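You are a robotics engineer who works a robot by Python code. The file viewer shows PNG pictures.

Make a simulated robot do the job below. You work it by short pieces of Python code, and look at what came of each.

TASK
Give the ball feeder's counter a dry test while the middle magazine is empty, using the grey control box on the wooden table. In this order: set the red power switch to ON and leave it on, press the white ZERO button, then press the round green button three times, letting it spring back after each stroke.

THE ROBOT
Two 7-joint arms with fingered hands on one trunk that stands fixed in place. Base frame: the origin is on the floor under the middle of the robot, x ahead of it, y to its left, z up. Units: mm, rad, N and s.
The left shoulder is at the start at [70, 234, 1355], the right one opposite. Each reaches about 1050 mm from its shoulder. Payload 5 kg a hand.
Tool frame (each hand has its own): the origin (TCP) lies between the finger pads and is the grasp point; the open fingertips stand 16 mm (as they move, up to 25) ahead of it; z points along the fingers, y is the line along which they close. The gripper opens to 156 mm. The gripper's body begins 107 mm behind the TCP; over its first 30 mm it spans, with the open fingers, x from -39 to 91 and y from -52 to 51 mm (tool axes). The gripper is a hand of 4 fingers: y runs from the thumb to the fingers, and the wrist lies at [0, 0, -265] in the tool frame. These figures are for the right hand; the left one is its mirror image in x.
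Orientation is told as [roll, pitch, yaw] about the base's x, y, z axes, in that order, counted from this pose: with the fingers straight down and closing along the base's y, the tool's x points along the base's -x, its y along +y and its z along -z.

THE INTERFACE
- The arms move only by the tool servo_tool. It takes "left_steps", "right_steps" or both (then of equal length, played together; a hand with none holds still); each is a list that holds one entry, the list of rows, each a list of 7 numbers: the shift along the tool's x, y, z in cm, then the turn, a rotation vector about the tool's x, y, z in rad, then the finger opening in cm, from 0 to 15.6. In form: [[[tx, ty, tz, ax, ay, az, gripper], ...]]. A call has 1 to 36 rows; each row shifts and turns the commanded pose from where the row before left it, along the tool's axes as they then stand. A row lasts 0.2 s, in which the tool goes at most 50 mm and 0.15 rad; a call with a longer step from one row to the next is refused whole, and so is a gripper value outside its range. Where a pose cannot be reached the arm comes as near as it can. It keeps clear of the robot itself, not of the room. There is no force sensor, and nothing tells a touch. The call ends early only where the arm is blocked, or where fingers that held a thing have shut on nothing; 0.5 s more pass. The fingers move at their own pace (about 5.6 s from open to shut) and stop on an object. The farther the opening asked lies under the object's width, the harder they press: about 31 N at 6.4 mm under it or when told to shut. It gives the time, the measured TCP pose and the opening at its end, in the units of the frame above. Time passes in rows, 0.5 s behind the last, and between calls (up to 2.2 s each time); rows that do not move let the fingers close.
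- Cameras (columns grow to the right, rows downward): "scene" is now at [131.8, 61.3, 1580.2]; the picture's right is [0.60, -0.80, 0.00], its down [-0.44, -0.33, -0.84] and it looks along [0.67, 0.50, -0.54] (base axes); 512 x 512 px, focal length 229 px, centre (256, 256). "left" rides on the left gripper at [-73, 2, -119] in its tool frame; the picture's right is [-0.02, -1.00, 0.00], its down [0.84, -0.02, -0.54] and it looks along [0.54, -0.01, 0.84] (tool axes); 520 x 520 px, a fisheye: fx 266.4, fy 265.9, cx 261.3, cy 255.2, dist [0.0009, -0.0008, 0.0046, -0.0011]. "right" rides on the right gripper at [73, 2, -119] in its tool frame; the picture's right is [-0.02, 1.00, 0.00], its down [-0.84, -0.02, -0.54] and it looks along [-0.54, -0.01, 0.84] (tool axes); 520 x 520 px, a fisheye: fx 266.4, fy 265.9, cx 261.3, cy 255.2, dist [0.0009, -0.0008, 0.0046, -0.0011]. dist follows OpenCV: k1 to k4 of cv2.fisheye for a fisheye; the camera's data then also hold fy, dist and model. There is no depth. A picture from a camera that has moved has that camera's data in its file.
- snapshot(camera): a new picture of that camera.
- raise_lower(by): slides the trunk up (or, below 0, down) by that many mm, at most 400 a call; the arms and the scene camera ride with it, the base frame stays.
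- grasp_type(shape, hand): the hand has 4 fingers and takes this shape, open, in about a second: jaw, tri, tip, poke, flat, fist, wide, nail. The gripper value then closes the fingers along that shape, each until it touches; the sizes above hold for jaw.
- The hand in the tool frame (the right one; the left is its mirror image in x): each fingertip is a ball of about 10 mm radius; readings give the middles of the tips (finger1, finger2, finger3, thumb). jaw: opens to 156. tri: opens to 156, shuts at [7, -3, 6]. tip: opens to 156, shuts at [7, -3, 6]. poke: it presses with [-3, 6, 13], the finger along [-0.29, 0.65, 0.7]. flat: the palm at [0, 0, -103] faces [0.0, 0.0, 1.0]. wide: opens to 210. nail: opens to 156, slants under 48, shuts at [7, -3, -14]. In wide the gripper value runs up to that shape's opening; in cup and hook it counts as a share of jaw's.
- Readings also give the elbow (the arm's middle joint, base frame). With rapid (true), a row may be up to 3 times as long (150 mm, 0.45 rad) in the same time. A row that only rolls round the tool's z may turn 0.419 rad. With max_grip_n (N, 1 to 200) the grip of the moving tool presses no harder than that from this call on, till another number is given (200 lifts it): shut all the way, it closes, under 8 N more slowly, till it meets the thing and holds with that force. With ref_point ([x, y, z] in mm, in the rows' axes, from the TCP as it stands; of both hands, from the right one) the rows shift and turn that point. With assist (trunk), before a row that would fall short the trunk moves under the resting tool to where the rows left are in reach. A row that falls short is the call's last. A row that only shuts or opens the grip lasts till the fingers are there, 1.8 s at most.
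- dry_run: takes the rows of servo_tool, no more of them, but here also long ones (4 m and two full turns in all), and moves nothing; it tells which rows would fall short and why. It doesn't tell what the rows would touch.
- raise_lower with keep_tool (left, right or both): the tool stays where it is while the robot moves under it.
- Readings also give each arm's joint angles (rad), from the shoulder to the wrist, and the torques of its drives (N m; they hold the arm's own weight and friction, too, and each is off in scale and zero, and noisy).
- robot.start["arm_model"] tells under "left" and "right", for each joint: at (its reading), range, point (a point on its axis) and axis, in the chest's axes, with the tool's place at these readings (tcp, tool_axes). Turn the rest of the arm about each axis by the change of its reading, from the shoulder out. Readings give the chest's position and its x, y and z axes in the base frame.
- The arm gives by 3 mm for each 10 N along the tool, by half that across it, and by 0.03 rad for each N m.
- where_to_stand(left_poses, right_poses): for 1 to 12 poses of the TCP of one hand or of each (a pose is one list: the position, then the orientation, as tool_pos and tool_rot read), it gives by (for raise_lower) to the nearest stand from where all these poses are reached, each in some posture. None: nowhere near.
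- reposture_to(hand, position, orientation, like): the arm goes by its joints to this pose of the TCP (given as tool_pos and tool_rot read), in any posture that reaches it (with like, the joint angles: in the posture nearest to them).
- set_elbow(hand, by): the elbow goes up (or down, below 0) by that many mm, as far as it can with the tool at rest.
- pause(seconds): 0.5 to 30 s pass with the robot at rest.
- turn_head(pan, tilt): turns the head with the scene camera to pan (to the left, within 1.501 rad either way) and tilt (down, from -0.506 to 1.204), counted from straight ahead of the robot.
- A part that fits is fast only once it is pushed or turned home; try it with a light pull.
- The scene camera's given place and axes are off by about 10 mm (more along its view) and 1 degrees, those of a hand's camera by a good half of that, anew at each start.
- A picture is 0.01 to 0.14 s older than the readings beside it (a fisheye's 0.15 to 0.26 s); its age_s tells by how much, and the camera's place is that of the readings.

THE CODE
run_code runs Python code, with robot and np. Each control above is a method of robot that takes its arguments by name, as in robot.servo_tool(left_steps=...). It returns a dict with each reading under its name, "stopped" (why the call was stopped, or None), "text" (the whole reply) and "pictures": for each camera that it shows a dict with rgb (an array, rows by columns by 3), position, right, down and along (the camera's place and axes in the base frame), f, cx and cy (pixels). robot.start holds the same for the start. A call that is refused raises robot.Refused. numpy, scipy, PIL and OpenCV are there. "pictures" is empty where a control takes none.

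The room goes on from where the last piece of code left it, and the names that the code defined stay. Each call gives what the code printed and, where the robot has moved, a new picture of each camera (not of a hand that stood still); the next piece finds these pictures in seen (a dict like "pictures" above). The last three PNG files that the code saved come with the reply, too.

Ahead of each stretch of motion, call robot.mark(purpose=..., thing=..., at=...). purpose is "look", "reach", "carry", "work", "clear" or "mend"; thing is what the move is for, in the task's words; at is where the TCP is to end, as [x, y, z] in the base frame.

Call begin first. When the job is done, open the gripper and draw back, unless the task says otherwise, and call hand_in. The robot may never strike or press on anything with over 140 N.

Request:
begin()

```text
The code runs in /workdir/runs/start0.
time_s: 0.0
left_tool_pos: [469.6, 529.1, 1324.9]
left_tool_rot: [0.001, 0.0, 0.0]
left_grip_width: 156.4
left_shape: jaw
left_fingertips: [[-21.8, 88.0, 6.0], [22.0, 88.6, 5.8], [22.0, -88.2, 6.0], [-21.9, -88.4, 5.9]]
left_joint angles: [0.332, 1.941, -0.101, 1.599, -1.206, 1.799, -1.581]
left_joint torques: [11.6, 18.91, 12.76, -4.77, 1.37, 0.12, -0.01]
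left_elbow: [61.2, 563.3, 1482.7]
right_tool_pos: [578.6, 16.0, 1286.6]
right_tool_rot: [-0.001, 0.001, 0.0]
right_grip_width: 155.8
right_shape: jaw
right_fingertips: [[22.0, 87.1, 5.9], [-22.6, 87.0, 5.7], [-22.4, -87.0, 5.9], [22.3, -87.0, 5.6]]
right_joint angles: [1.599, 0.367, -1.155, 1.396, -1.621, 1.995, 2.595]
right_joint torques: [26.82, 2.71, 14.15, -2.33, 0.83, -0.13, 0.09]
right_elbow: [407.7, -333.8, 1379.7]
trunk travel left (down, up): [-741.0, 199.0]
chest position: [-0.2, 0.4, 1354.4]
chest axes: [[1.0, -0.0002, -0.0001], [0.0002, 1.0, -0.0002], [0.0001, 0.0002, 1.0]]
head pan, tilt: [0.642, 0.574]
at 0 s; pictures: scene, right, left
```

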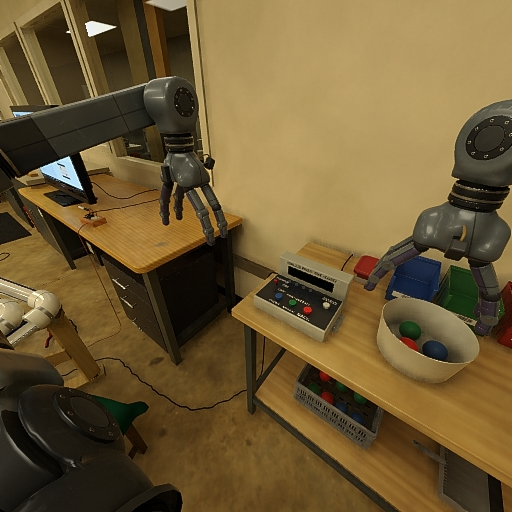

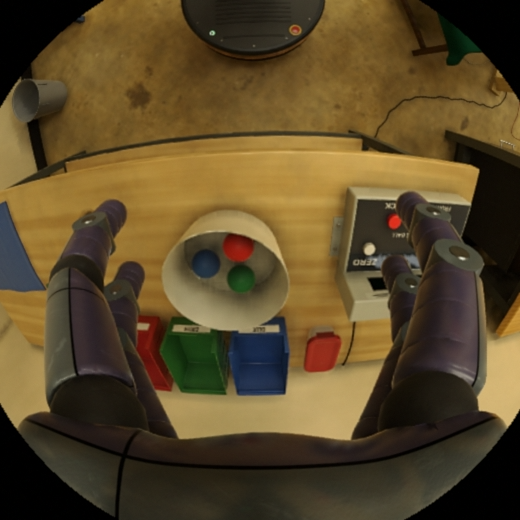

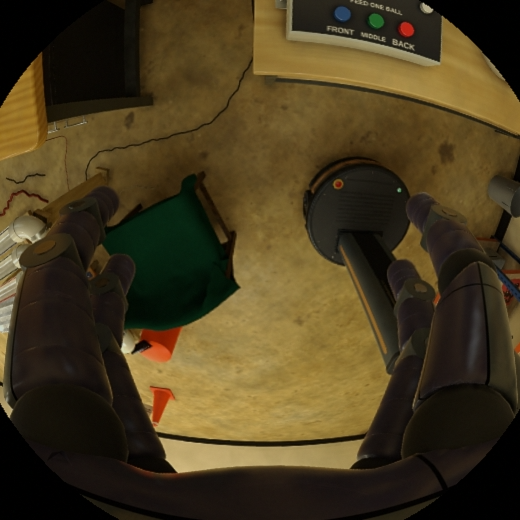

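```python
import numpy as np, cv2
from PIL import Image
P=robot.start['pictures']
for k,v in P.items():
    print(k,{a:b for a,b in v.items() if a!='rgb'})
print(robot.start.keys())
def crop(p,box,s,name):
    im=Image.fromarray(np.asarray(p['rgb']).astype(np.uint8)).crop(box)
    im=im.resize((im.width*s,im.height*s),Image.BICUBIC); im.save(name)
crop(P['scene'],(240,240,370,350),8,'a.png')
crop(P['right'],(320,170,490,340),6,'b.png')
crop(P['left'],(270,0,460,90),5,'c.png')
print(robot.start['arm_model'])
```

```text
scene {'position': array([ 131.8,   61.3, 1580.2]), 'right': array([ 5.984e-01, -8.012e-01,  1.000e-04]), 'down': array([-0.4352, -0.3251, -0.8396]), 'along': array([ 0.6727,  0.5024, -0.5432]), 'f': 228.9, 'cx': 256.0, 'cy': 256.0, 'age_s': 0.106}
right {'position': array([ 504.1,   19.5, 1404.2]), 'right': array([2.540e-02, 9.997e-01, 6.000e-04]), 'down': array([ 0.8393, -0.0217,  0.5432]), 'along': array([ 0.5431, -0.0132, -0.8396]), 'f': 266.4, 'cx': 261.3, 'cy': 255.2, 'fy': 265.9, 'dist': array([ 0.0009, -0.0008,  0.0046, -0.0011]), 'model': 'fisheye', 'age_s': 0.178}
left {'position': array([ 542. ,  530.8, 1444.8]), 'right': array([ 0.0242, -0.9997,  0.001 ]), 'down': array([-0.8379, -0.0198,  0.5454]), 'along': array([-0.5453, -0.014 , -0.8381]), 'f': 266.4, 'cx': 261.3, 'cy': 255.2, 'fy': 265.9, 'dist': array([ 0.0009, -0.0008,  0.0046, -0.0011]), 'model': 'fisheye', 'age_s': 0.174}
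dict_keys(['stopped', 'text', 'time_s', 'left_tool_pos', 'left_tool_rot', 'left_grip_width', 'left_shape', 'left_fingertips', 'left_joint angles', 'left_joint torques', 'left_elbow', 'right_tool_pos', 'right_tool_rot', 'right_grip_width', 'right_shape', 'right_fingertips', 'right_joint angles', 'right_joint torques', 'right_elbow', 'trunk travel left (down, up)', 'chest position', 'chest axes', 'head pan, tilt', 'pictures', 'arm_model'])
{'left': {'at': [0.33231, 1.94046, -0.10053, 1.59942, -1.20515, 1.79909, -1.58092], 'range': [[-1.15192, 2.96706], [-0.40143, 2.56563], [-2.56563, 2.56563], [0.03491, 2.51327], [-2.86234, 2.86234], [-2.00713, 2.00713], [-3.00197, 3.00197]], 'point': [[69.8, 156.7, 0.1], [69.8, 233.3, 0.1], [57.4, 331.6, 36.2], [60.3, 562.2, 128.0], [189.0, 594.1, 170.0], [469.6, 529.0, 235.0], [469.6, 529.0, 180.0]], 'axis': [[0.0, -1.0, -0.0002], [0.9453, -0.0001, 0.3263], [0.1179, -0.9324, -0.3417], [0.2078, 0.3596, -0.9096], [-0.974, -0.0095, -0.2263], [-0.0098, 1.0, 0.0001], [-0.0001, -0.0001, 1.0]], 'slides': [False, False, False, False, False, False, False], 'tcp': [469.6, 529.0, -29.6], 'tool_axes': [[-1.0, 0.0002, -0.0001], [0.0002, 1.0, 0.0001], [0.0001, 0.0001, -1.0]]}, 'right': {'at': [1.59925, 0.36652, -1.15506, 1.39609, -1.62071, 1.99474, 2.59548], 'range': [[-1.15192, 2.96706], [-0.40143, 2.56563], [-2.56563, 2.56563], [0.03491, 2.51327], [-2.86234, 2.86234], [-2.00713, 2.00713], [-3.00197, 3.00197]], 'point': [[69.8, -157.3, 0.1], [69.8, -233.9, 0.0], [168.2, -271.6, 2.9], [408.1, -331.7, 23.0], [500.5, -242.9, 77.1], [578.6, 16.1, 195.4], [578.6, 16.1, 140.4]], 'axis': [[0.0, -1.0, -0.0002], [0.0286, 0.0002, -0.9996], [0.9332, -0.3584, 0.0266], [-0.1708, -0.3772, 0.9102], [0.4735, 0.7787, 0.4116], [-0.8545, 0.5195, 0.0001], [0.0, 0.0002,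 -1.0]], 'slides': [False, False, False, False, False, False, False], 'tcp': [578.6, 16.2, -69.2], 'tool_axes': [[-1.0, 0.0001, 0.0], [0.0001, 1.0, 0.0002], [0.0, 0.0002, -1.0]]}}
at 0 s; pictures: a.png, b.png, c.png
```

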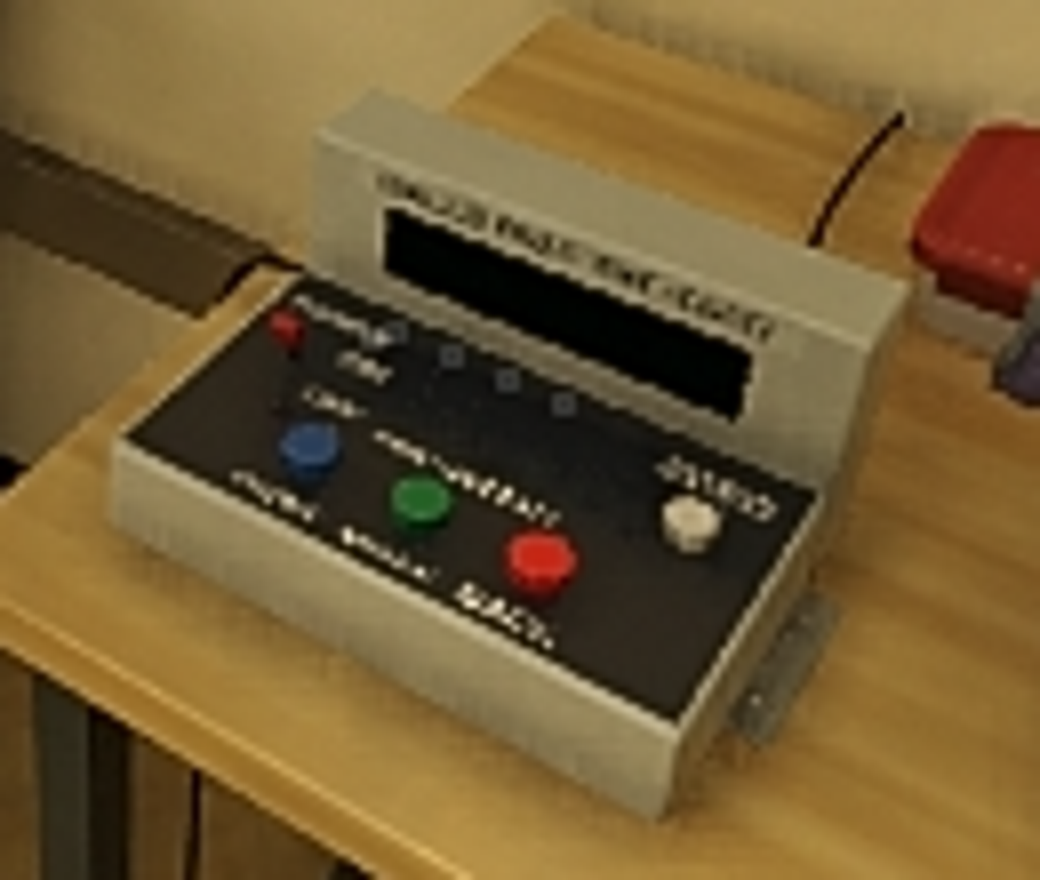

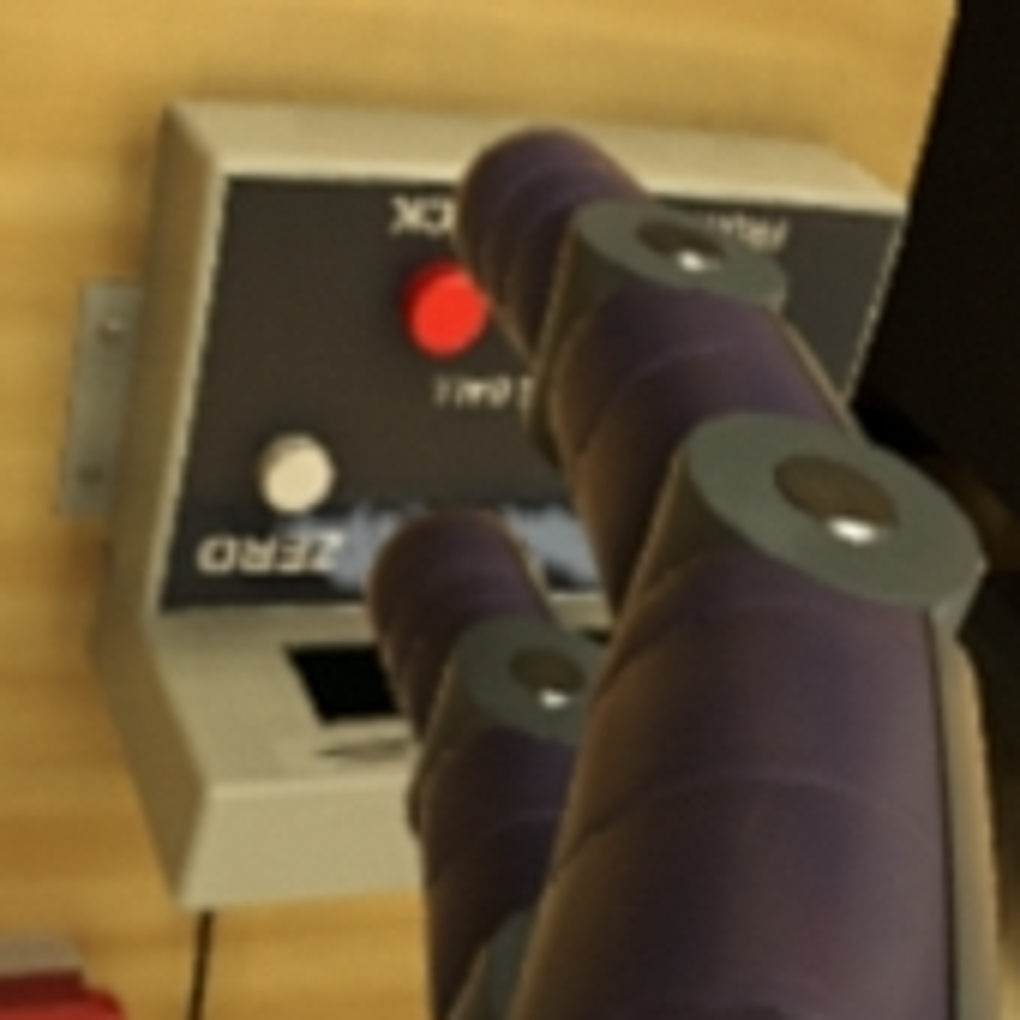

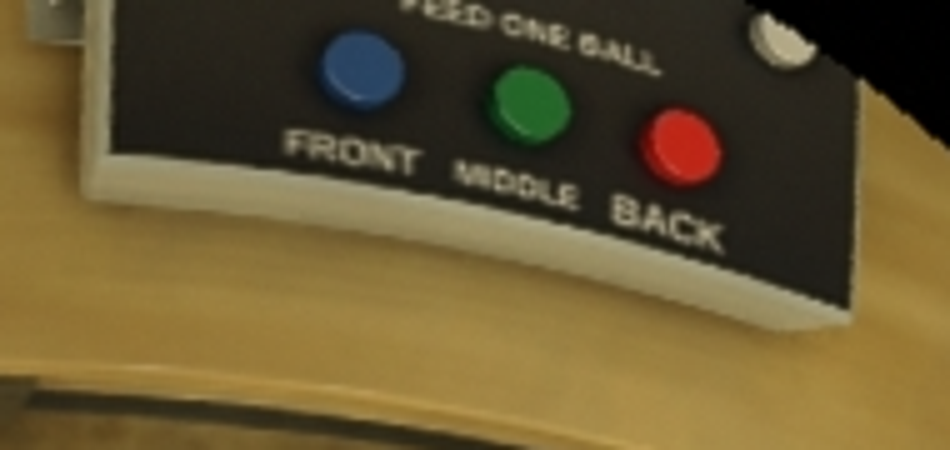

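```python
def ray(p,uv):
    u,v=uv
    if p.get('model')=='fisheye':
        K=np.array([[p['f'],0,p['cx']],[0,p['fy'],p['cy']],[0,0,1.]])
        x=(u-p['cx'])/p['f']; y=(v-p['cy'])/p['fy']
        td=np.hypot(x,y); t=td; k=p['dist']
        for i in range(20):
            t=td/(1+k[0]*t**2+k[1]*t**4+k[2]*t**6+k[3]*t**8)
        d=np.array([np.sin(t)*x/td,np.sin(t)*y/td,np.cos(t)])
    else:
        d=np.array([(u-p['cx'])/p['f'],(v-p['cy'])/p['f'],1.])
    w=d[0]*np.array(p['right'])+d[1]*np.array(p['down'])+d[2]*np.array(p['along'])
    return np.array(p['position'],float),w/np.linalg.norm(w)
def proj(p,X):
    d=np.array(X,float)-p['position']
    c=np.array([d@p['right'],d@p['down'],d@p['along']])
    if p.get('model')=='fisheye':
        r=np.hypot(c[0],c[1]); t=np.arctan2(r,c[2]); k=p['dist']
        td=t*(1+k[0]*t**2+k[1]*t**4+k[2]*t**6+k[3]*t**8)
        return np.array([p['cx']+p['f']*td*c[0]/r,p['cy']+p['fy']*td*c[1]/r])
    return np.array([p['cx']+p['f']*c[0]/c[2],p['cy']+p['f']*c[1]/c[2]])
def tri(obs):
    A=np.zeros((3,3));b=np.zeros(3);rs=[ray(p,uv) for p,uv in obs]
    for o,d in rs:
        M=np.eye(3)-np.outer(d,d);A+=M;b+=M@o
    X=np.linalg.solve(A,b)
    return X.round(1),[round(float(np.linalg.norm(np.cross(X-o,d))),1) for o,d in rs]
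def onz(p,uv,z):
    o,d=ray(p,uv); return (o+d*(z-o[2])/d[2]).round(1)
S=lambda x,y:(P['scene'],(240+x/8-.5,240+y/8-.5))
Rr=lambda x,y:(P['right'],(320+x/6-.5,170+y/6-.5))
L=lambda x,y:(P['left'],(270+x/5-.5,y/5-.5))
print('red',tri([S(540,556),Rr(447,314),L(683,146)]))
print('white',tri([S(692,517),Rr(296,479)]))
print('green',tri([S(420,496),L(532,103)]))
print('blue',tri([S(311,444),L(362,67)]))
print('panel FR',tri([S(677,722),Rr(228,177),L(850,313)]))
print('panel FL',tri([S(124,436),Rr(900,215),L(109,153)]))
print('panel BR',tri([S(820,492),Rr(160,612)]))
print('top front R',tri([S(868,345),Rr(213,790)]))
print('top back R',tri([S(910,286),Rr(183,905)]))
print('foot FR',tri([S(662,820),Rr(170,103),L(785,333)]))
```

```text
red (array([719.9, 273.4, 965.4]), [4.7, 5.3, 3.5])
white (array([763.1, 219.1, 988.2]), [2.6, 2.6])
green (array([725.4, 333.4, 960.6]), [0.0, 0.0])
blue (array([726.8, 395.8, 958. ]), [0.7, 0.7])
panel FR (array([676.1, 188.7, 957.9]), [5.5, 5.7, 3.2])
panel FL (array([678. , 480.4, 954.1]), [5.0, 4.7, 2.9])
panel BR (array([813.6, 179.1, 988.6]), [3.5, 3.5])
top front R (array([ 817.9,  175.9, 1072.6]), [2.1, 2.1])
top back R (array([ 856.9,  171.9, 1082.3]), [1.9, 1.9])
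foot FR (array([670.7, 184.7, 903.5]), [6.4, 6.6, 3.8])
at 0 s; pictures: none, as the robot has not moved
```

```python
print('toggle guess',onz(*S(287,327),1000),onz(*S(296,358),975))
robot.mark(purpose="reach",thing="red power switch",at=[720,450,1040])
r=robot.grasp_type(shape='poke',hand='left')
print(r['text'])
```

```text
toggle guess [ 752.7  428.1 1000. ] [761.1 426.7 975. ]
time_s: 1.6
left_tool_pos: [469.5, 529.2, 1325.0]
left_tool_rot: [0.001, 0.0, 0.0]
left_grip_width: 0.1
left_shape: poke
left_fingertips: [[-22.2, 13.7, -34.7], [22.8, 9.8, -37.3], [21.6, -9.6, -35.7], [-0.4, 1.2, 5.0]]
left_joint angles: [0.332, 1.941, -0.099, 1.599, -1.204, 1.799, -1.581]
left_joint torques: [11.87, 18.78, 12.78, -5.03, 1.33, 0.17, -0.01]
left_elbow: [61.2, 563.3, 1482.7]
right_tool_pos: [578.6, 16.1, 1286.6]
right_tool_rot: [-0.001, 0.001, 0.0]
right_grip_width: 155.8
right_shape: jaw
right_fingertips: [[22.0, 87.1, 5.9], [-22.6, 87.0, 5.7], [-22.4, -87.0, 5.9], [22.3, -87.0, 5.6]]
right_joint angles: [1.599, 0.367, -1.155, 1.396, -1.621, 1.995, 2.595]
right_joint torques: [26.79, 2.55, 13.78, -1.52, 0.74, -0.13, 0.01]
right_elbow: [405.7, -330.4, 1380.2]
trunk travel left (down, up): [-741.0, 199.0]
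chest position: [-0.2, 0.3, 1354.4]
chest axes: [[1.0, 0.0, -0.0001], [0.0, 1.0, -0.0002], [0.0001, 0.0002, 1.0]]
head pan, tilt: [0.642, 0.574]
at 2 s; pictures: scene, left
```

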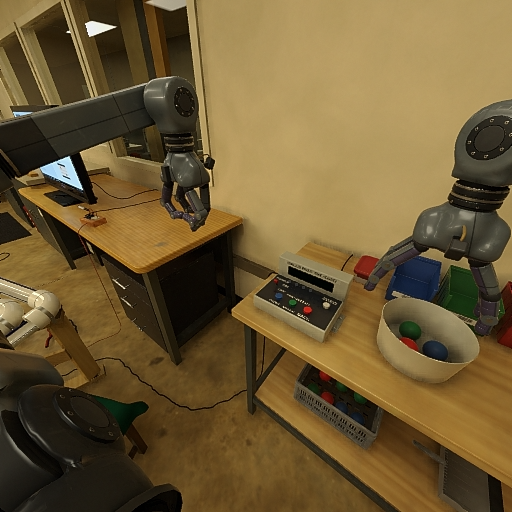

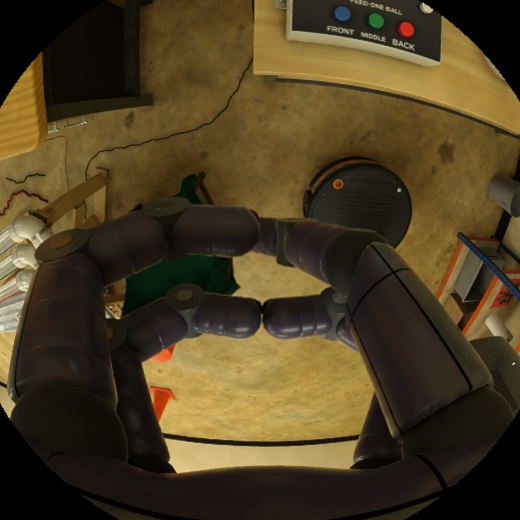

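```python
crop(seen['scene'],(140,130,240,240),9,'a.png')
crop(seen['left'],(130,170,440,370),3,'b.png')
from scipy.spatial.transform import Rotation as Ro
R0=np.diag([-1.,1,-1])
def Rm(rpy): return Ro.from_euler('xyz',rpy).as_matrix()@R0
def rpy(R): return Ro.from_matrix(R@R0.T).as_euler('xyz')
def tipw(r,i=3): return np.array(r['left_tool_pos'])+Rm(r['left_tool_rot'])@np.array(r['left_fingertips'][i])
for i in range(4): print(proj(seen['left'],tipw(r,i)),(proj(seen['scene'],tipw(r,i))-[140,130]+.5)*9)
```

```text
[225.46044777 242.71707175] [467.02101998 701.45687357]
[238.73077934 328.94615934] [346.69935457 743.12126847]
[280.1890302  325.40028927] [396.21490312 763.63824512]
[258.59720467 240.77734218] [457.17701819 861.68332859]
at 2 s; pictures: a.png, b.png
```

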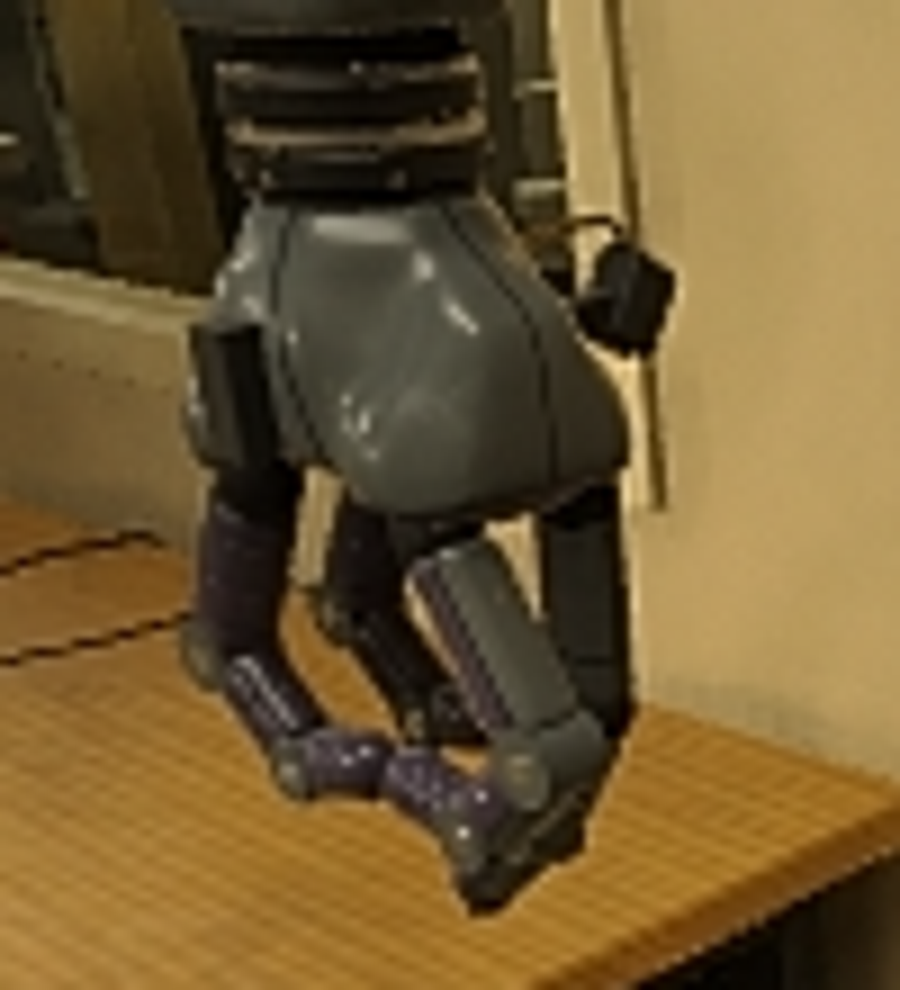

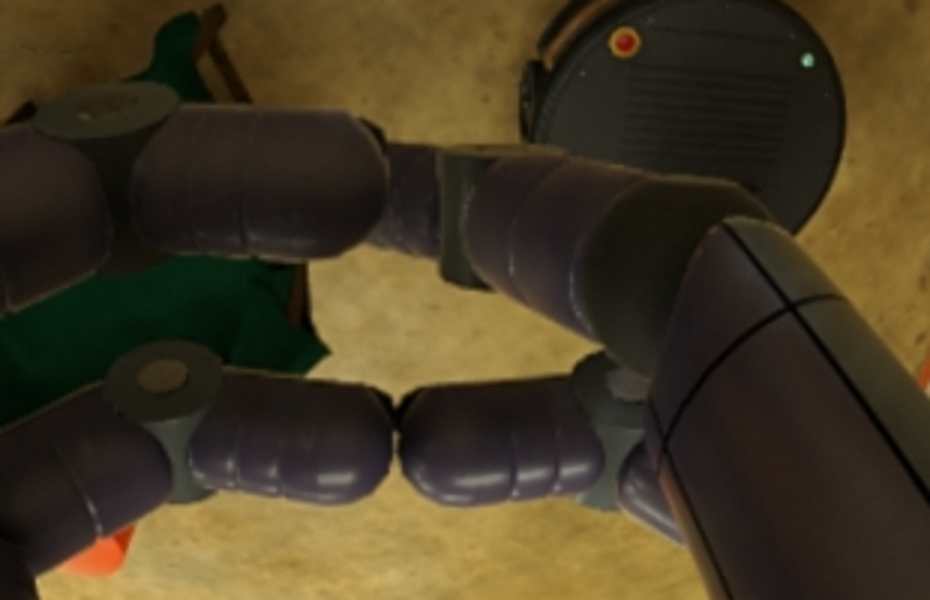

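```python
def Rt(tilt,yaw): return Ro.from_euler('y',-tilt,degrees=True).as_matrix()@Ro.from_euler('z',yaw,degrees=True).as_matrix()@R0
cmd=[np.array(r['left_tool_pos'],float),Rm(r['left_tool_rot'])]
def seg(p0,Ra,p1,Rb,n,smooth=True):
    rv=Ro.from_matrix(Ra.T@Rb).as_rotvec(); out=[]
    for i in range(1,n+1):
        s=i/n
        if smooth: s=s*s*(3-2*s)
        out.append((p0+(np.array(p1,float)-p0)*s,Ra@Ro.from_rotvec(rv*s).as_matrix()))
    return out
def rows_of(poses,g=0.0):
    p,R=cmd; rows=[]
    for q,Q in poses:
        rows.append([float(x) for x in list(R.T@(q-p)/10)+list(Ro.from_matrix(R.T@Q).as_rotvec())+[g]]); p,R=q,Q
    return rows
def go(poses,**k):
    global r
    r=robot.servo_tool(left_steps=[rows_of(poses)],**k)
    cmd[0],cmd[1]=poses[-1]
    print('stopped',r['stopped'],'t',r['time_s'],'cmd',cmd[0].round(1),rpy(cmd[1]).round(3))
    for k in ['left_tool_pos','left_tool_rot','left_fingertips','left_joint angles','left_joint torques','left_elbow','chest position']: print(' ',k,r[k])
    return r
RW=Rt(20,-25)
print(rpy(RW))
poses=seg(cmd[0],cmd[1],[660,452,1110],RW,12)
print(robot.dry_run(left_steps=[rows_of(poses+[(np.array(q,float),RW) for q in ([725,428,1000],[775,428,1010],[750,428,1050],[750,219,1040],[763,219,990],[720,333,1020],[725,333,965])])])['text'])
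```

```text
[ 0.15262424 -0.31516728 -0.46063047]
every row is in reach
left fingertips at the last pose, as now bent (base frame): [[737.0, 335.0, 1007.0], [698.0, 351.0, 995.0], [690.0, 333.0, 991.0], [728.0, 333.0, 961.0]]
at 2 s; pictures: scene
```

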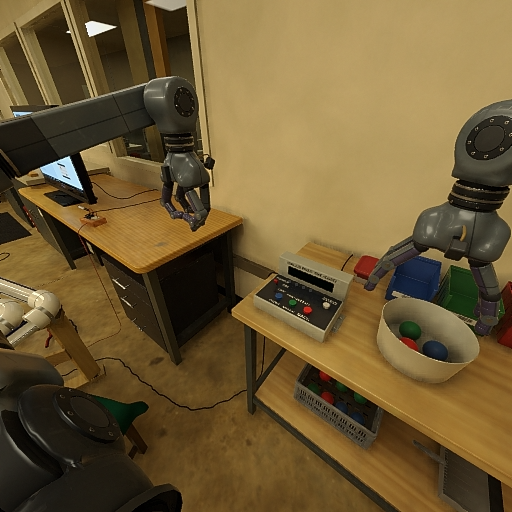

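```python
robot.mark(purpose="reach",thing="red power switch",at=[660,452,1110])
go(poses)
```

```text
stopped None t 4.4 cmd [ 660.  452. 1110.] [ 0.153 -0.315 -0.461]
  left_tool_pos [662.6, 451.0, 1110.1]
  left_tool_rot [0.145, -0.314, -0.457]
  left_fingertips [[-22.0, 14.0, -40.3], [22.2, 13.7, -38.7], [21.8, -12.5, -40.0], [-0.2, -0.5, 6.2]]
  left_joint angles [-0.532, 1.997, 0.278, 1.602, -1.258, 0.942, -1.831]
  left_joint torques [19.62, 14.65, 12.82, -4.7, 1.13, -0.52, 0.02]
  left_elbow [172.8, 550.6, 1470.9]
  chest position [-0.2, 0.3, 1354.4]
at 4 s; pictures: scene, left
```

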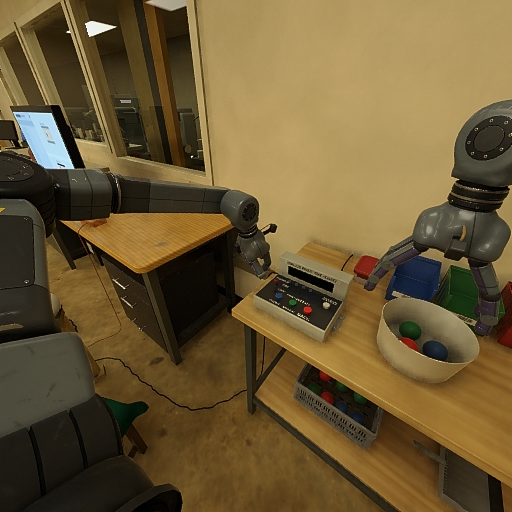

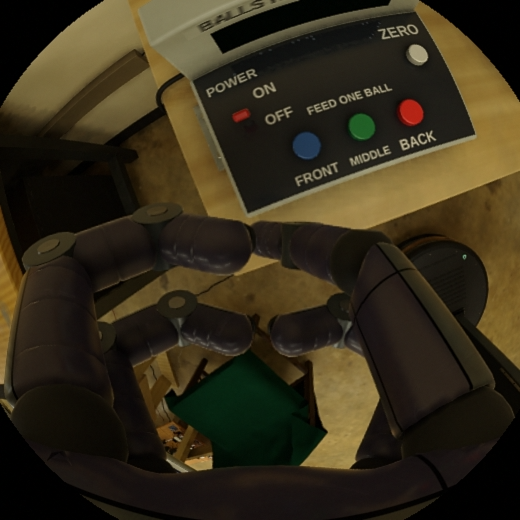

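```python
def snap(cam,n=4):
    ps=[robot.snapshot(camera=cam) for i in range(n)]
    p=dict(ps[-1]['pictures'][cam]); p['rgb']=np.mean([np.asarray(q['pictures'][cam]['rgb'],float) for q in ps],0)
    return p,ps[-1]
L1,rr=snap('left'); print(rr['text']); print(L1['position'],seen['left']['position'])
def gam(p,g=0.6):
    q=dict(p); q['rgb']=255*(np.asarray(p['rgb'],float)/255)**g; return q
crop(gam(L1),(195,60,305,170),9,'a.png')
crop(gam(L1,.8),(150,0,490,230),3,'b.png')
crop(gam(P['scene']),(260,265,300,305),24,'c.png')
```

```text
taken
[ 685.5  423.8 1244.8] [ 685.5  423.8 1244.8]
at 4 s; pictures: a.png, b.png, c.png
```

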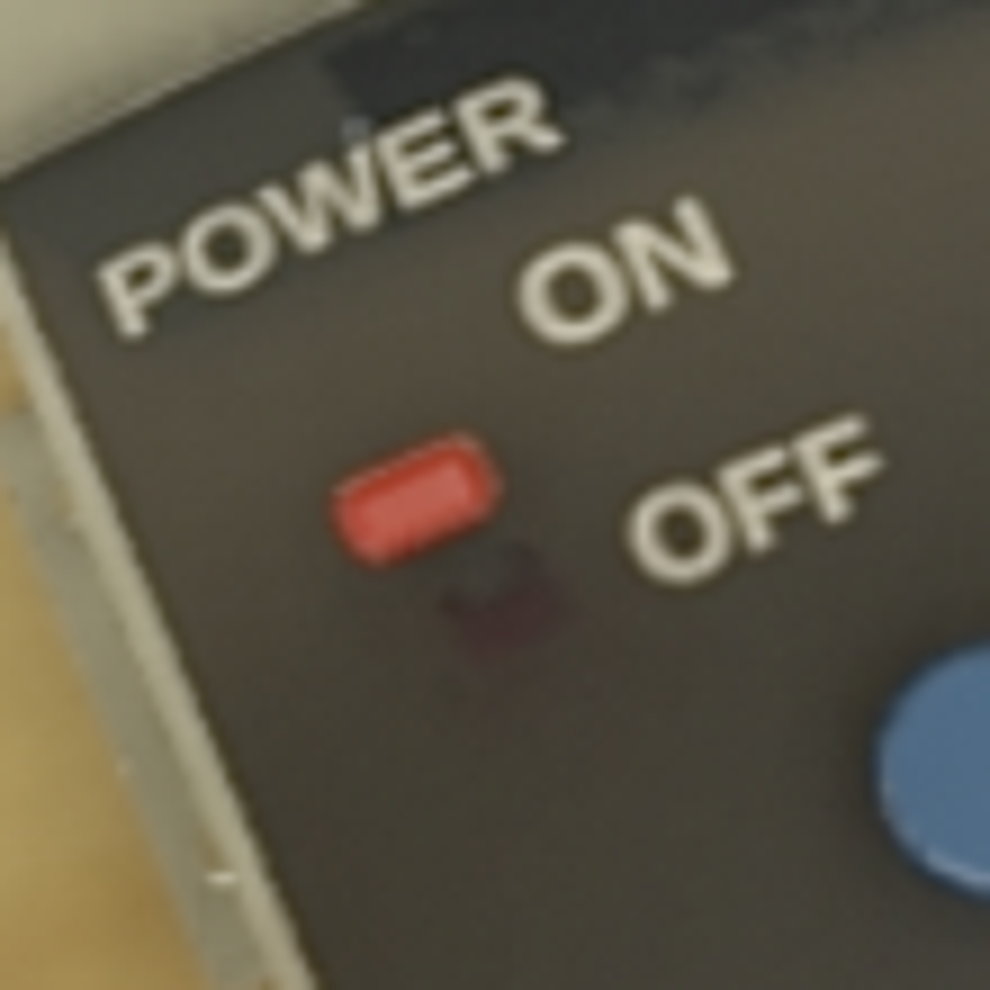

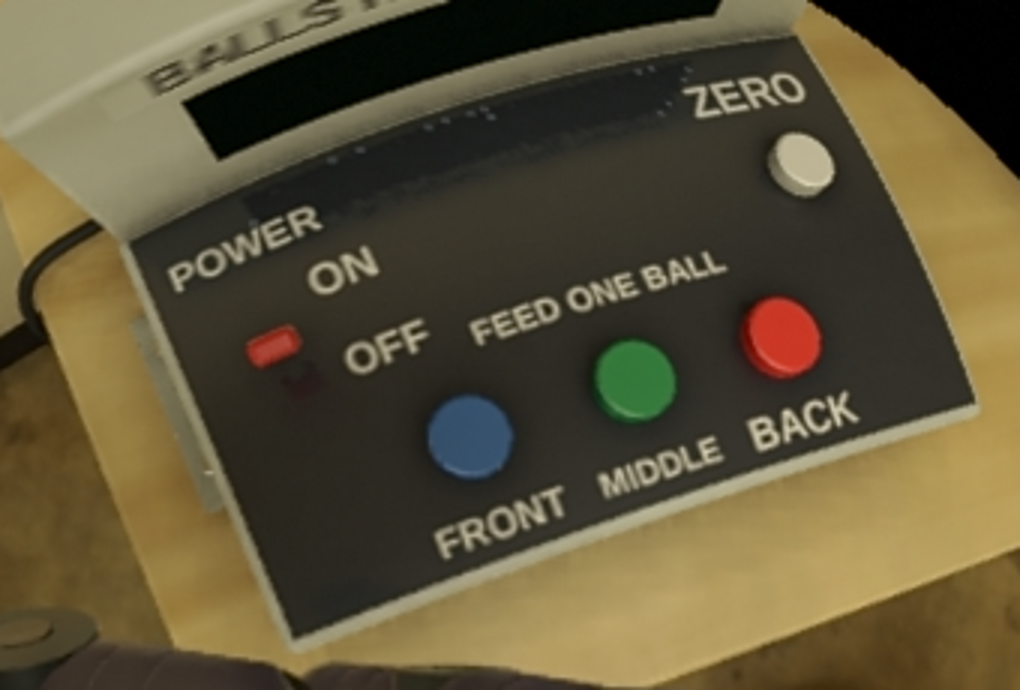

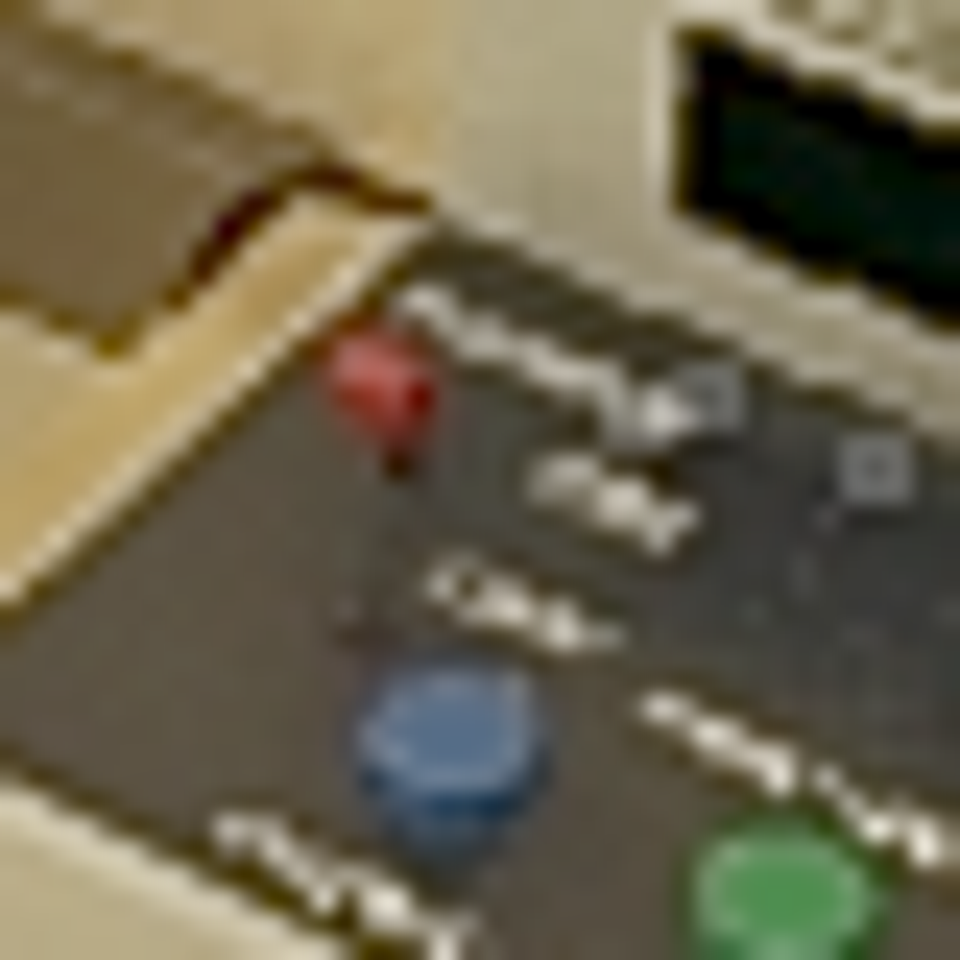

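```python
from scipy.optimize import least_squares
L1b=lambda x,y:(L1,(150+x/3-.5,y/3-.5))
L1a=lambda x,y:(L1,(195+x/9-.5,60+y/9-.5))
Sc=lambda x,y:(P['scene'],(260+x/24-.5,265+y/24-.5))
P['scene']['cam']=0;P['right']['cam']=1;P['left']['cam']=2;L1['cam']=2
F={'red':[S(540,556),Rr(447,314),L(683,146),L1b(785,335)],
'white':[S(692,517),Rr(296,479),L1b(806,162)],
'green':[S(420,496),L(532,103),L1b(637,378)],
'blue':[S(311,444),L(362,67),L1b(470,435)],
'FR':[S(677,722),Rr(228,177),L(850,313),L1b(976,403)],
'FL':[S(124,436),Rr(900,215),L(109,153),L1b(293,640)],
'BR':[S(820,492),Rr(160,612),L1b(797,35)],
'BL':[Sc(440,222),L1b(130,243)],
'sw':[Sc(378,368),L1a(415,500)],
'ON':[Sc(612,498),L1a(625,275)],
'OFF':[Sc(520,605),L1a(752,503)],
'topFL':[S(318,135),L1b(5,138)],
'topFR':[S(868,345),Rr(213,790)],
'dispBL':[S(385,272),L1b(220,162)],
'dispTL':[S(386,205),L1b(181,102)],
'dispBR':[S(740,422),Rr(285,646),L1b(717,15)],
'footFR':[S(662,820),Rr(170,103),L(785,333)]}
def adj(p,e):
    C=np.array([p['right'],p['down'],p['along']]).T
    q=dict(p); q['position']=np.array(p['position'])+C@e[:3]
    C2=C@Ro.from_rotvec(e[3:]).as_matrix(); q['right'],q['down'],q['along']=C2.T; return q
KN=[]
def BA(F):
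    names=list(F); x0=np.concatenate([np.zeros(18)]+[tri(F[n])[0] for n in names])
    sg=np.array([6,6,10,.012,.012,.012]+[3.5,3.5,4,.007,.007,.007]*2)
    def res(x):
        o=[x[:18]/sg]
        for i,n in enumerate(names):
            for p,uv in F[n]: o.append((proj(adj(p,x[6*p['cam']:6*p['cam']+6]),x[18+3*i:21+3*i])-uv)/0.6)
        for p,uv,X,s in KN: o.append((proj(adj(p,x[6*p['cam']:6*p['cam']+6]),X)-uv)/s)
        return np.concatenate(o)
    s=least_squares(res,x0,x_scale=np.concatenate([sg,np.ones(len(x0)-18)]))
    sd=np.sqrt(np.diag(np.linalg.inv(s.jac.T@s.jac)))
    E=s.x[:18].reshape(3,6); print(E.round(3),'cost',s.cost)
    X={n:s.x[18+3*i:21+3*i] for i,n in enumerate(names)}
    for i,n in enumerate(names): print(n,X[n].round(1),sd[18+3*i:21+3*i].round(1),[round(float(np.linalg.norm(proj(adj(p,E[p['cam']]),X[n])-uv)),1) for p,uv in F[n]])
    return X,E
np.set_printoptions(suppress=True)
X,E=BA(F)
def frame(X):
    C=np.array([X[k] for k in ['FL','FR','BL','BR']]); c=C.mean(0); n=np.linalg.svd(C-c)[2][2]; n*=np.sign(n[2])
    a=(X['FL']+X['BL']-X['FR']-X['BR']); a-=n*(a@n); a/=np.linalg.norm(a); u=np.cross(a,n)
    B=np.array([u,a,n]).T; print(c.round(1),B.T.round(3))
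    for k in X: print(k,((X[k]-c)@B).round(1))
    return c,B
c,B=frame(X)
```

```text
[[ 0.583 -1.283  8.265  0.005 -0.005 -0.007]
 [-2.727  3.549 -4.89  -0.009 -0.     0.001]
 [ 3.781  2.12   2.019  0.005  0.002  0.003]] cost 7.467693173782999
red [719.3 273.1 975.5] [2.4 2.4 4.2] [0.3, 0.1, 0.2, 0.2]
white [782.3 229.  976. ] [2.6 2.5 4.2] [0.2, 0.1, 0.1]
green [719.1 334.2 976.9] [2.5 2.5 4.8] [0.4, 0.2, 0.2]
blue [719.8 394.9 974.4] [2.7 2.5 4.9] [0.2, 0.2, 0.1]
FR [676.6 190.1 966.8] [2.1 2.4 4.3] [0.1, 0.3, 0.4, 0.3]
FL [677.3 478.4 963.5] [2.8 2.8 4.4] [0.4, 0.3, 0.4, 0.2]
BR [844.4 190.8 967.9] [2.9 2.6 4.3] [0.2, 0.5, 0.3]
BL [844.9 477.2 964.6] [5.6 3.5 8.5] [0.1, 0.0]
sw [767.2 441.6 996.7] [3.4 2.8 6.3] [0.2, 0.0]
ON [794.3 410.5 966. ] [3.6 2.7 6.4] [0.0, 0.0]
OFF [761.2 408.4 965.9] [3.1 2.6 6. ] [0.0, 0.0]
topFL [ 852.9  482.  1049.7] [8.1 4.2 9.1] [0.2, 0.0]
topFR [ 851.   188.5 1053.3] [8.1 4.  8.1] [0.1, 0.0]
dispBL [848.5 432.6 983.6] [5.1 2.9 7.3] [0.3, 0.1]
dispTL [ 847.4  433.2 1029. ] [5.5 2.9 7. ] [0.2, 0.1]
dispBR [848.3 235.  985.4] [3.  2.5 4.2] [0.2, 0.4, 0.2]
footFR [671.3 185.9 914.3] [2.6 2.5 5.2] [0.4, 0.2, 0.1]
[760.8 334.1 965.7] [[ 1.    -0.002  0.007]
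 [ 0.002  1.    -0.012]
 [-0.007  0.012  1.   ]]
red [-41.3 -61.2   9.3]
white [  21.7 -105.2    8.9]
green [-41.6  -0.2  11.5]
blue [-41.1  60.6   9.7]
FR [ -83.9 -144.3   -0. ]
FL [-83.8 144.1   0. ]
BR [  83.9 -143.1    0. ]
BL [ 83.8 143.3  -0. ]
sw [  6.4 107.1  32.2]
ON [33.4 76.5  1. ]
OFF [ 0.2 74.3  1.1]
topFL [ 92.4 147.   85.1]
topFR [  91.1 -146.5   85.2]
dispBL [87.6 98.5 18.4]
dispTL [86.8 98.5 63.9]
dispBR [ 87.8 -99.2  17.9]
footFR [ -89.5 -147.9  -52.5]
at 4 s; pictures: none, as the robot has not moved
```

```python
robot.mark(purpose="reach",thing="red power switch",at=[712,445,1035])
go(seg(cmd[0],cmd[1],[712,445,1035],RW,6))
L2,_=snap('left'); L2['cam']=2
S2,_=snap('scene'); S2['cam']=0
crop(gam(L2,.8),(140,0,520,260),3,'a.png')
for k in X: print(k,((proj(adj(L2,E[2]),X[k])+.5-[140,0])*3).round(0))
```

```text
stopped None t 6.1 cmd [ 712.  445. 1035.] [ 0.153 -0.315 -0.461]
  left_tool_pos [712.7, 445.3, 1032.8]
  left_tool_rot [0.145, -0.314, -0.455]
  left_fingertips [[-22.0, 14.0, -40.3], [22.2, 13.7, -38.7], [21.8, -12.5, -40.0], [-0.2, -0.5, 6.2]]
  left_joint angles [-0.876, 2.15, 0.389, 1.424, -1.121, 0.759, -1.887]
  left_joint torques [23.58, 10.26, 11.43, -5.65, 1.08, -0.5, 0.03]
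  left_elbow [244.1, 521.4, 1462.2]
  chest position [-0.3, 0.4, 1354.4]
red [969. 450.]
white [994. 211.]
green [788. 511.]
blue [561. 588.]
FR [1163.  531.]
FL [319. 845.]
BR [968.  42.]
BL [ 96. 296.]
sw [286. 467.]
ON [386. 340.]
OFF [445. 452.]
topFL [-116.  170.]
topFR [1107. -124.]
dispBL [213. 183.]
dispTL [145.  99.]
dispBR [884.   7.]
footFR [1077.  541.]
at 6 s; pictures: scene, left, a.png
```

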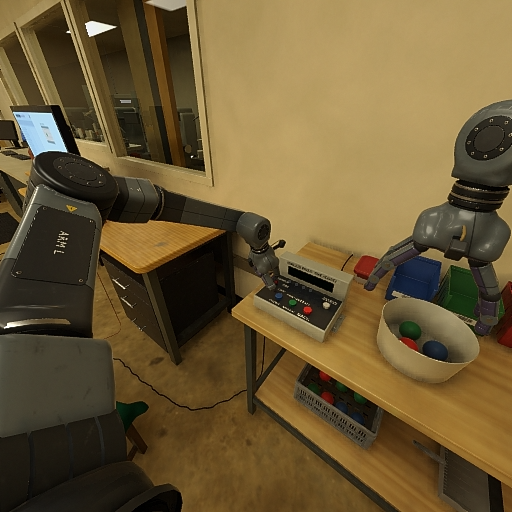

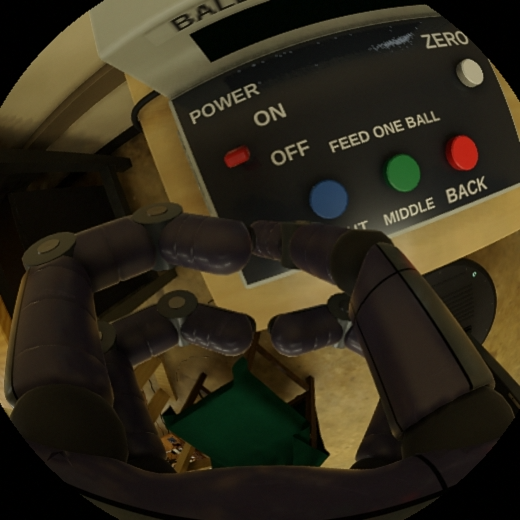

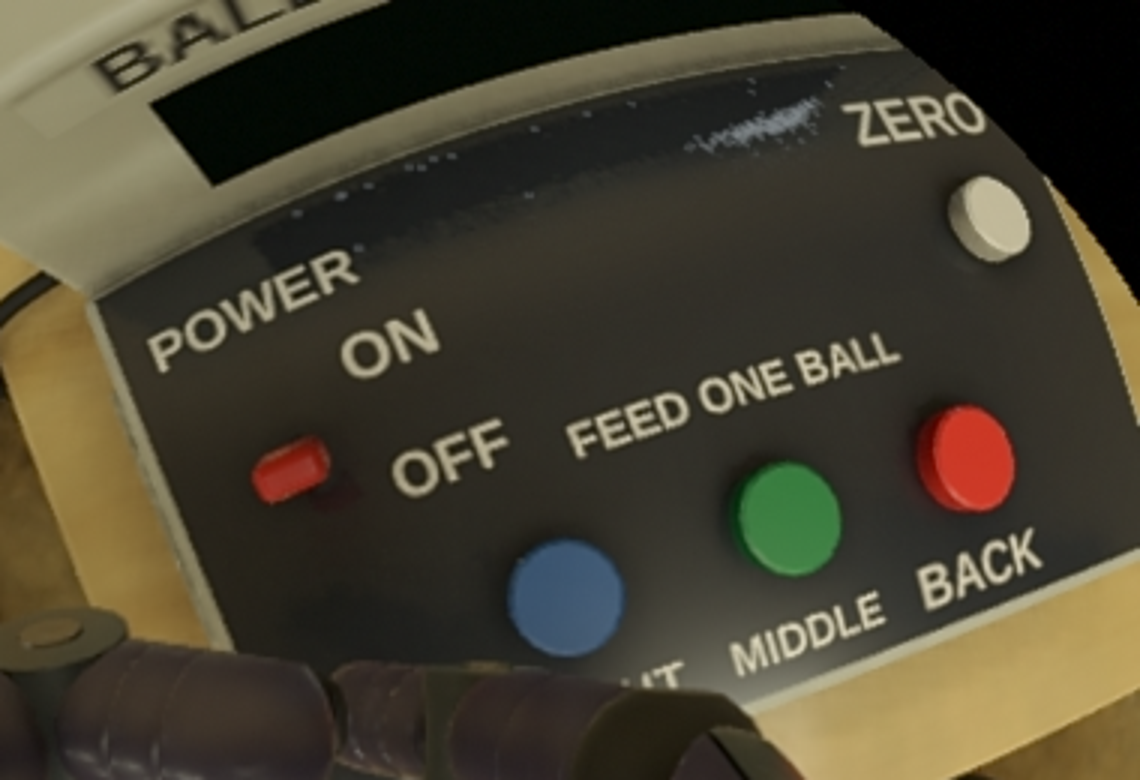

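```python
L2b=lambda x,y:(L2,(140+x/3-.5,y/3-.5))
for k,v in {'red':(972,458),'white':(997,218),'green':(791,519),'blue':(567,598),'BL':(97,302),'sw':(290,472),'ON':(390,345),'OFF':(449,458),'dispBL':(213,186),'dispTL':(148,103)}.items(): F[k].append(L2b(*v))
X,E=BA(F); c,B=frame(X)
crop(gam(L2,.5),(210,130,270,190),16,'a.png')
crop(gam(L2,.5),(160,190,370,370),5,'b.png')
for i in range(4):
    t=tipw(r,i); d=np.linalg.norm(t-L2['position'])
    print(((proj(L2,t)+.5-[160,190])*5).round(),((proj(adj(L2,E[2]),t)+.5-[160,190])*5).round(),5*266*np.arcsin(10/d))
for p in (P['left'],L1,L2): print(p['position'],p['along'],p['right'])
```

```text
[[ 2.499 -2.273 12.645  0.005 -0.004 -0.009]
 [-1.844  4.196 -4.418 -0.01   0.001 -0.   ]
 [ 5.575  0.282 -1.858 -0.005  0.009  0.005]] cost 13.210241081976793
red [717.2 271.1 981.9] [1.7 2.2 3. ] [0.3, 0.2, 0.1, 0.4, 0.3]
white [779.4 227.9 981.9] [1.7 2.3 3.1] [0.3, 0.2, 0.3, 0.4]
green [717.  331.7 983.6] [1.8 2.2 3.3] [0.4, 0.2, 0.5, 0.3]
blue [717.2 391.5 982.4] [1.9 2.2 3.4] [0.3, 0.5, 0.6, 0.4]
FR [675.3 188.6 973.8] [1.6 2.2 3.2] [0.1, 0.1, 0.7, 0.4]
FL [675.7 473.9 969.2] [2.1 2.2 3.6] [0.4, 0.3, 0.5, 0.1]
BR [841.  190.3 973.8] [2.1 2.5 3.5] [0.3, 0.4, 0.2]
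BL [839.  471.9 972.6] [3.3 2.7 5.8] [0.0, 0.3, 0.2]
sw [ 765.   437.4 1001.8] [2.1 2.3 4.1] [0.3, 0.1, 0.1]
ON [790.7 406.8 972.9] [2.3 2.3 4.8] [0.1, 0.2, 0.1]
OFF [758.4 404.6 972.5] [2.  2.2 4.2] [0.0, 0.2, 0.1]
topFL [ 847.5  476.7 1056.1] [6.6 3.4 7.8] [0.2, 0.0]
topFR [ 846.8  187.5 1058.9] [7.5 3.9 7.5] [0.1, 0.1]
dispBL [843.8 428.8 990.4] [3.7 2.4 6. ] [0.3, 0.3, 0.2]
dispTL [ 843.8  429.3 1033.5] [3.9 2.5 5.4] [0.3, 0.2, 0.2]
dispBR [844.9 233.9 990.9] [2.1 2.4 3.4] [0.3, 0.3, 0.1]
footFR [669.3 184.3 923.2] [2.  2.3 3.8] [0.4, 0.2, 0.2]
[757.8 331.2 972.3] [[ 1.     0.003  0.01 ]
 [-0.003  1.    -0.01 ]
 [-0.01   0.01   1.   ]]
red [-40.6 -60.1   9.4]
white [  21.4 -103.5    8.3]
green [-40.6   0.5  11.7]
blue [-40.3  60.3  11.1]
FR [ -82.8 -142.3    0.8]
FL [-81.6 143.   -0.9]
BR [  82.8 -141.2   -0.9]
BL [ 81.6 140.5   0.9]
sw [  7.9 105.9  30.5]
ON [33.2 75.5  1. ]
OFF [ 0.9 73.4  0.9]
topFL [ 91.  144.4  84.4]
topFR [  89.5 -144.8   84.2]
dispBL [86.5 97.2 18.2]
dispTL [87.  97.2 61.3]
dispBR [ 87.  -97.7  16.7]
footFR [ -89.4 -146.1  -49.8]
[317. 326.] [234. 317.] 139.38349140474978
[353. 714.] [288. 699.] 105.5762252698703
[636. 727.] [565. 712.] 106.36701218884488
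[511. 265.] [448. 257.] 91.26729021466281
[ 542.   530.8 1444.8] [-0.5453 -0.014  -0.8381] [ 0.0242 -0.9997  0.001 ]
[ 685.5  423.8 1244.8] [-0.1857  0.2122 -0.9594] [-0.3763 -0.9173 -0.1301]
[ 735.7  416.5 1168.5] [-0.1864  0.2111 -0.9595] [-0.3747 -0.9181 -0.1291]
at 6 s; pictures: a.png, b.png
```

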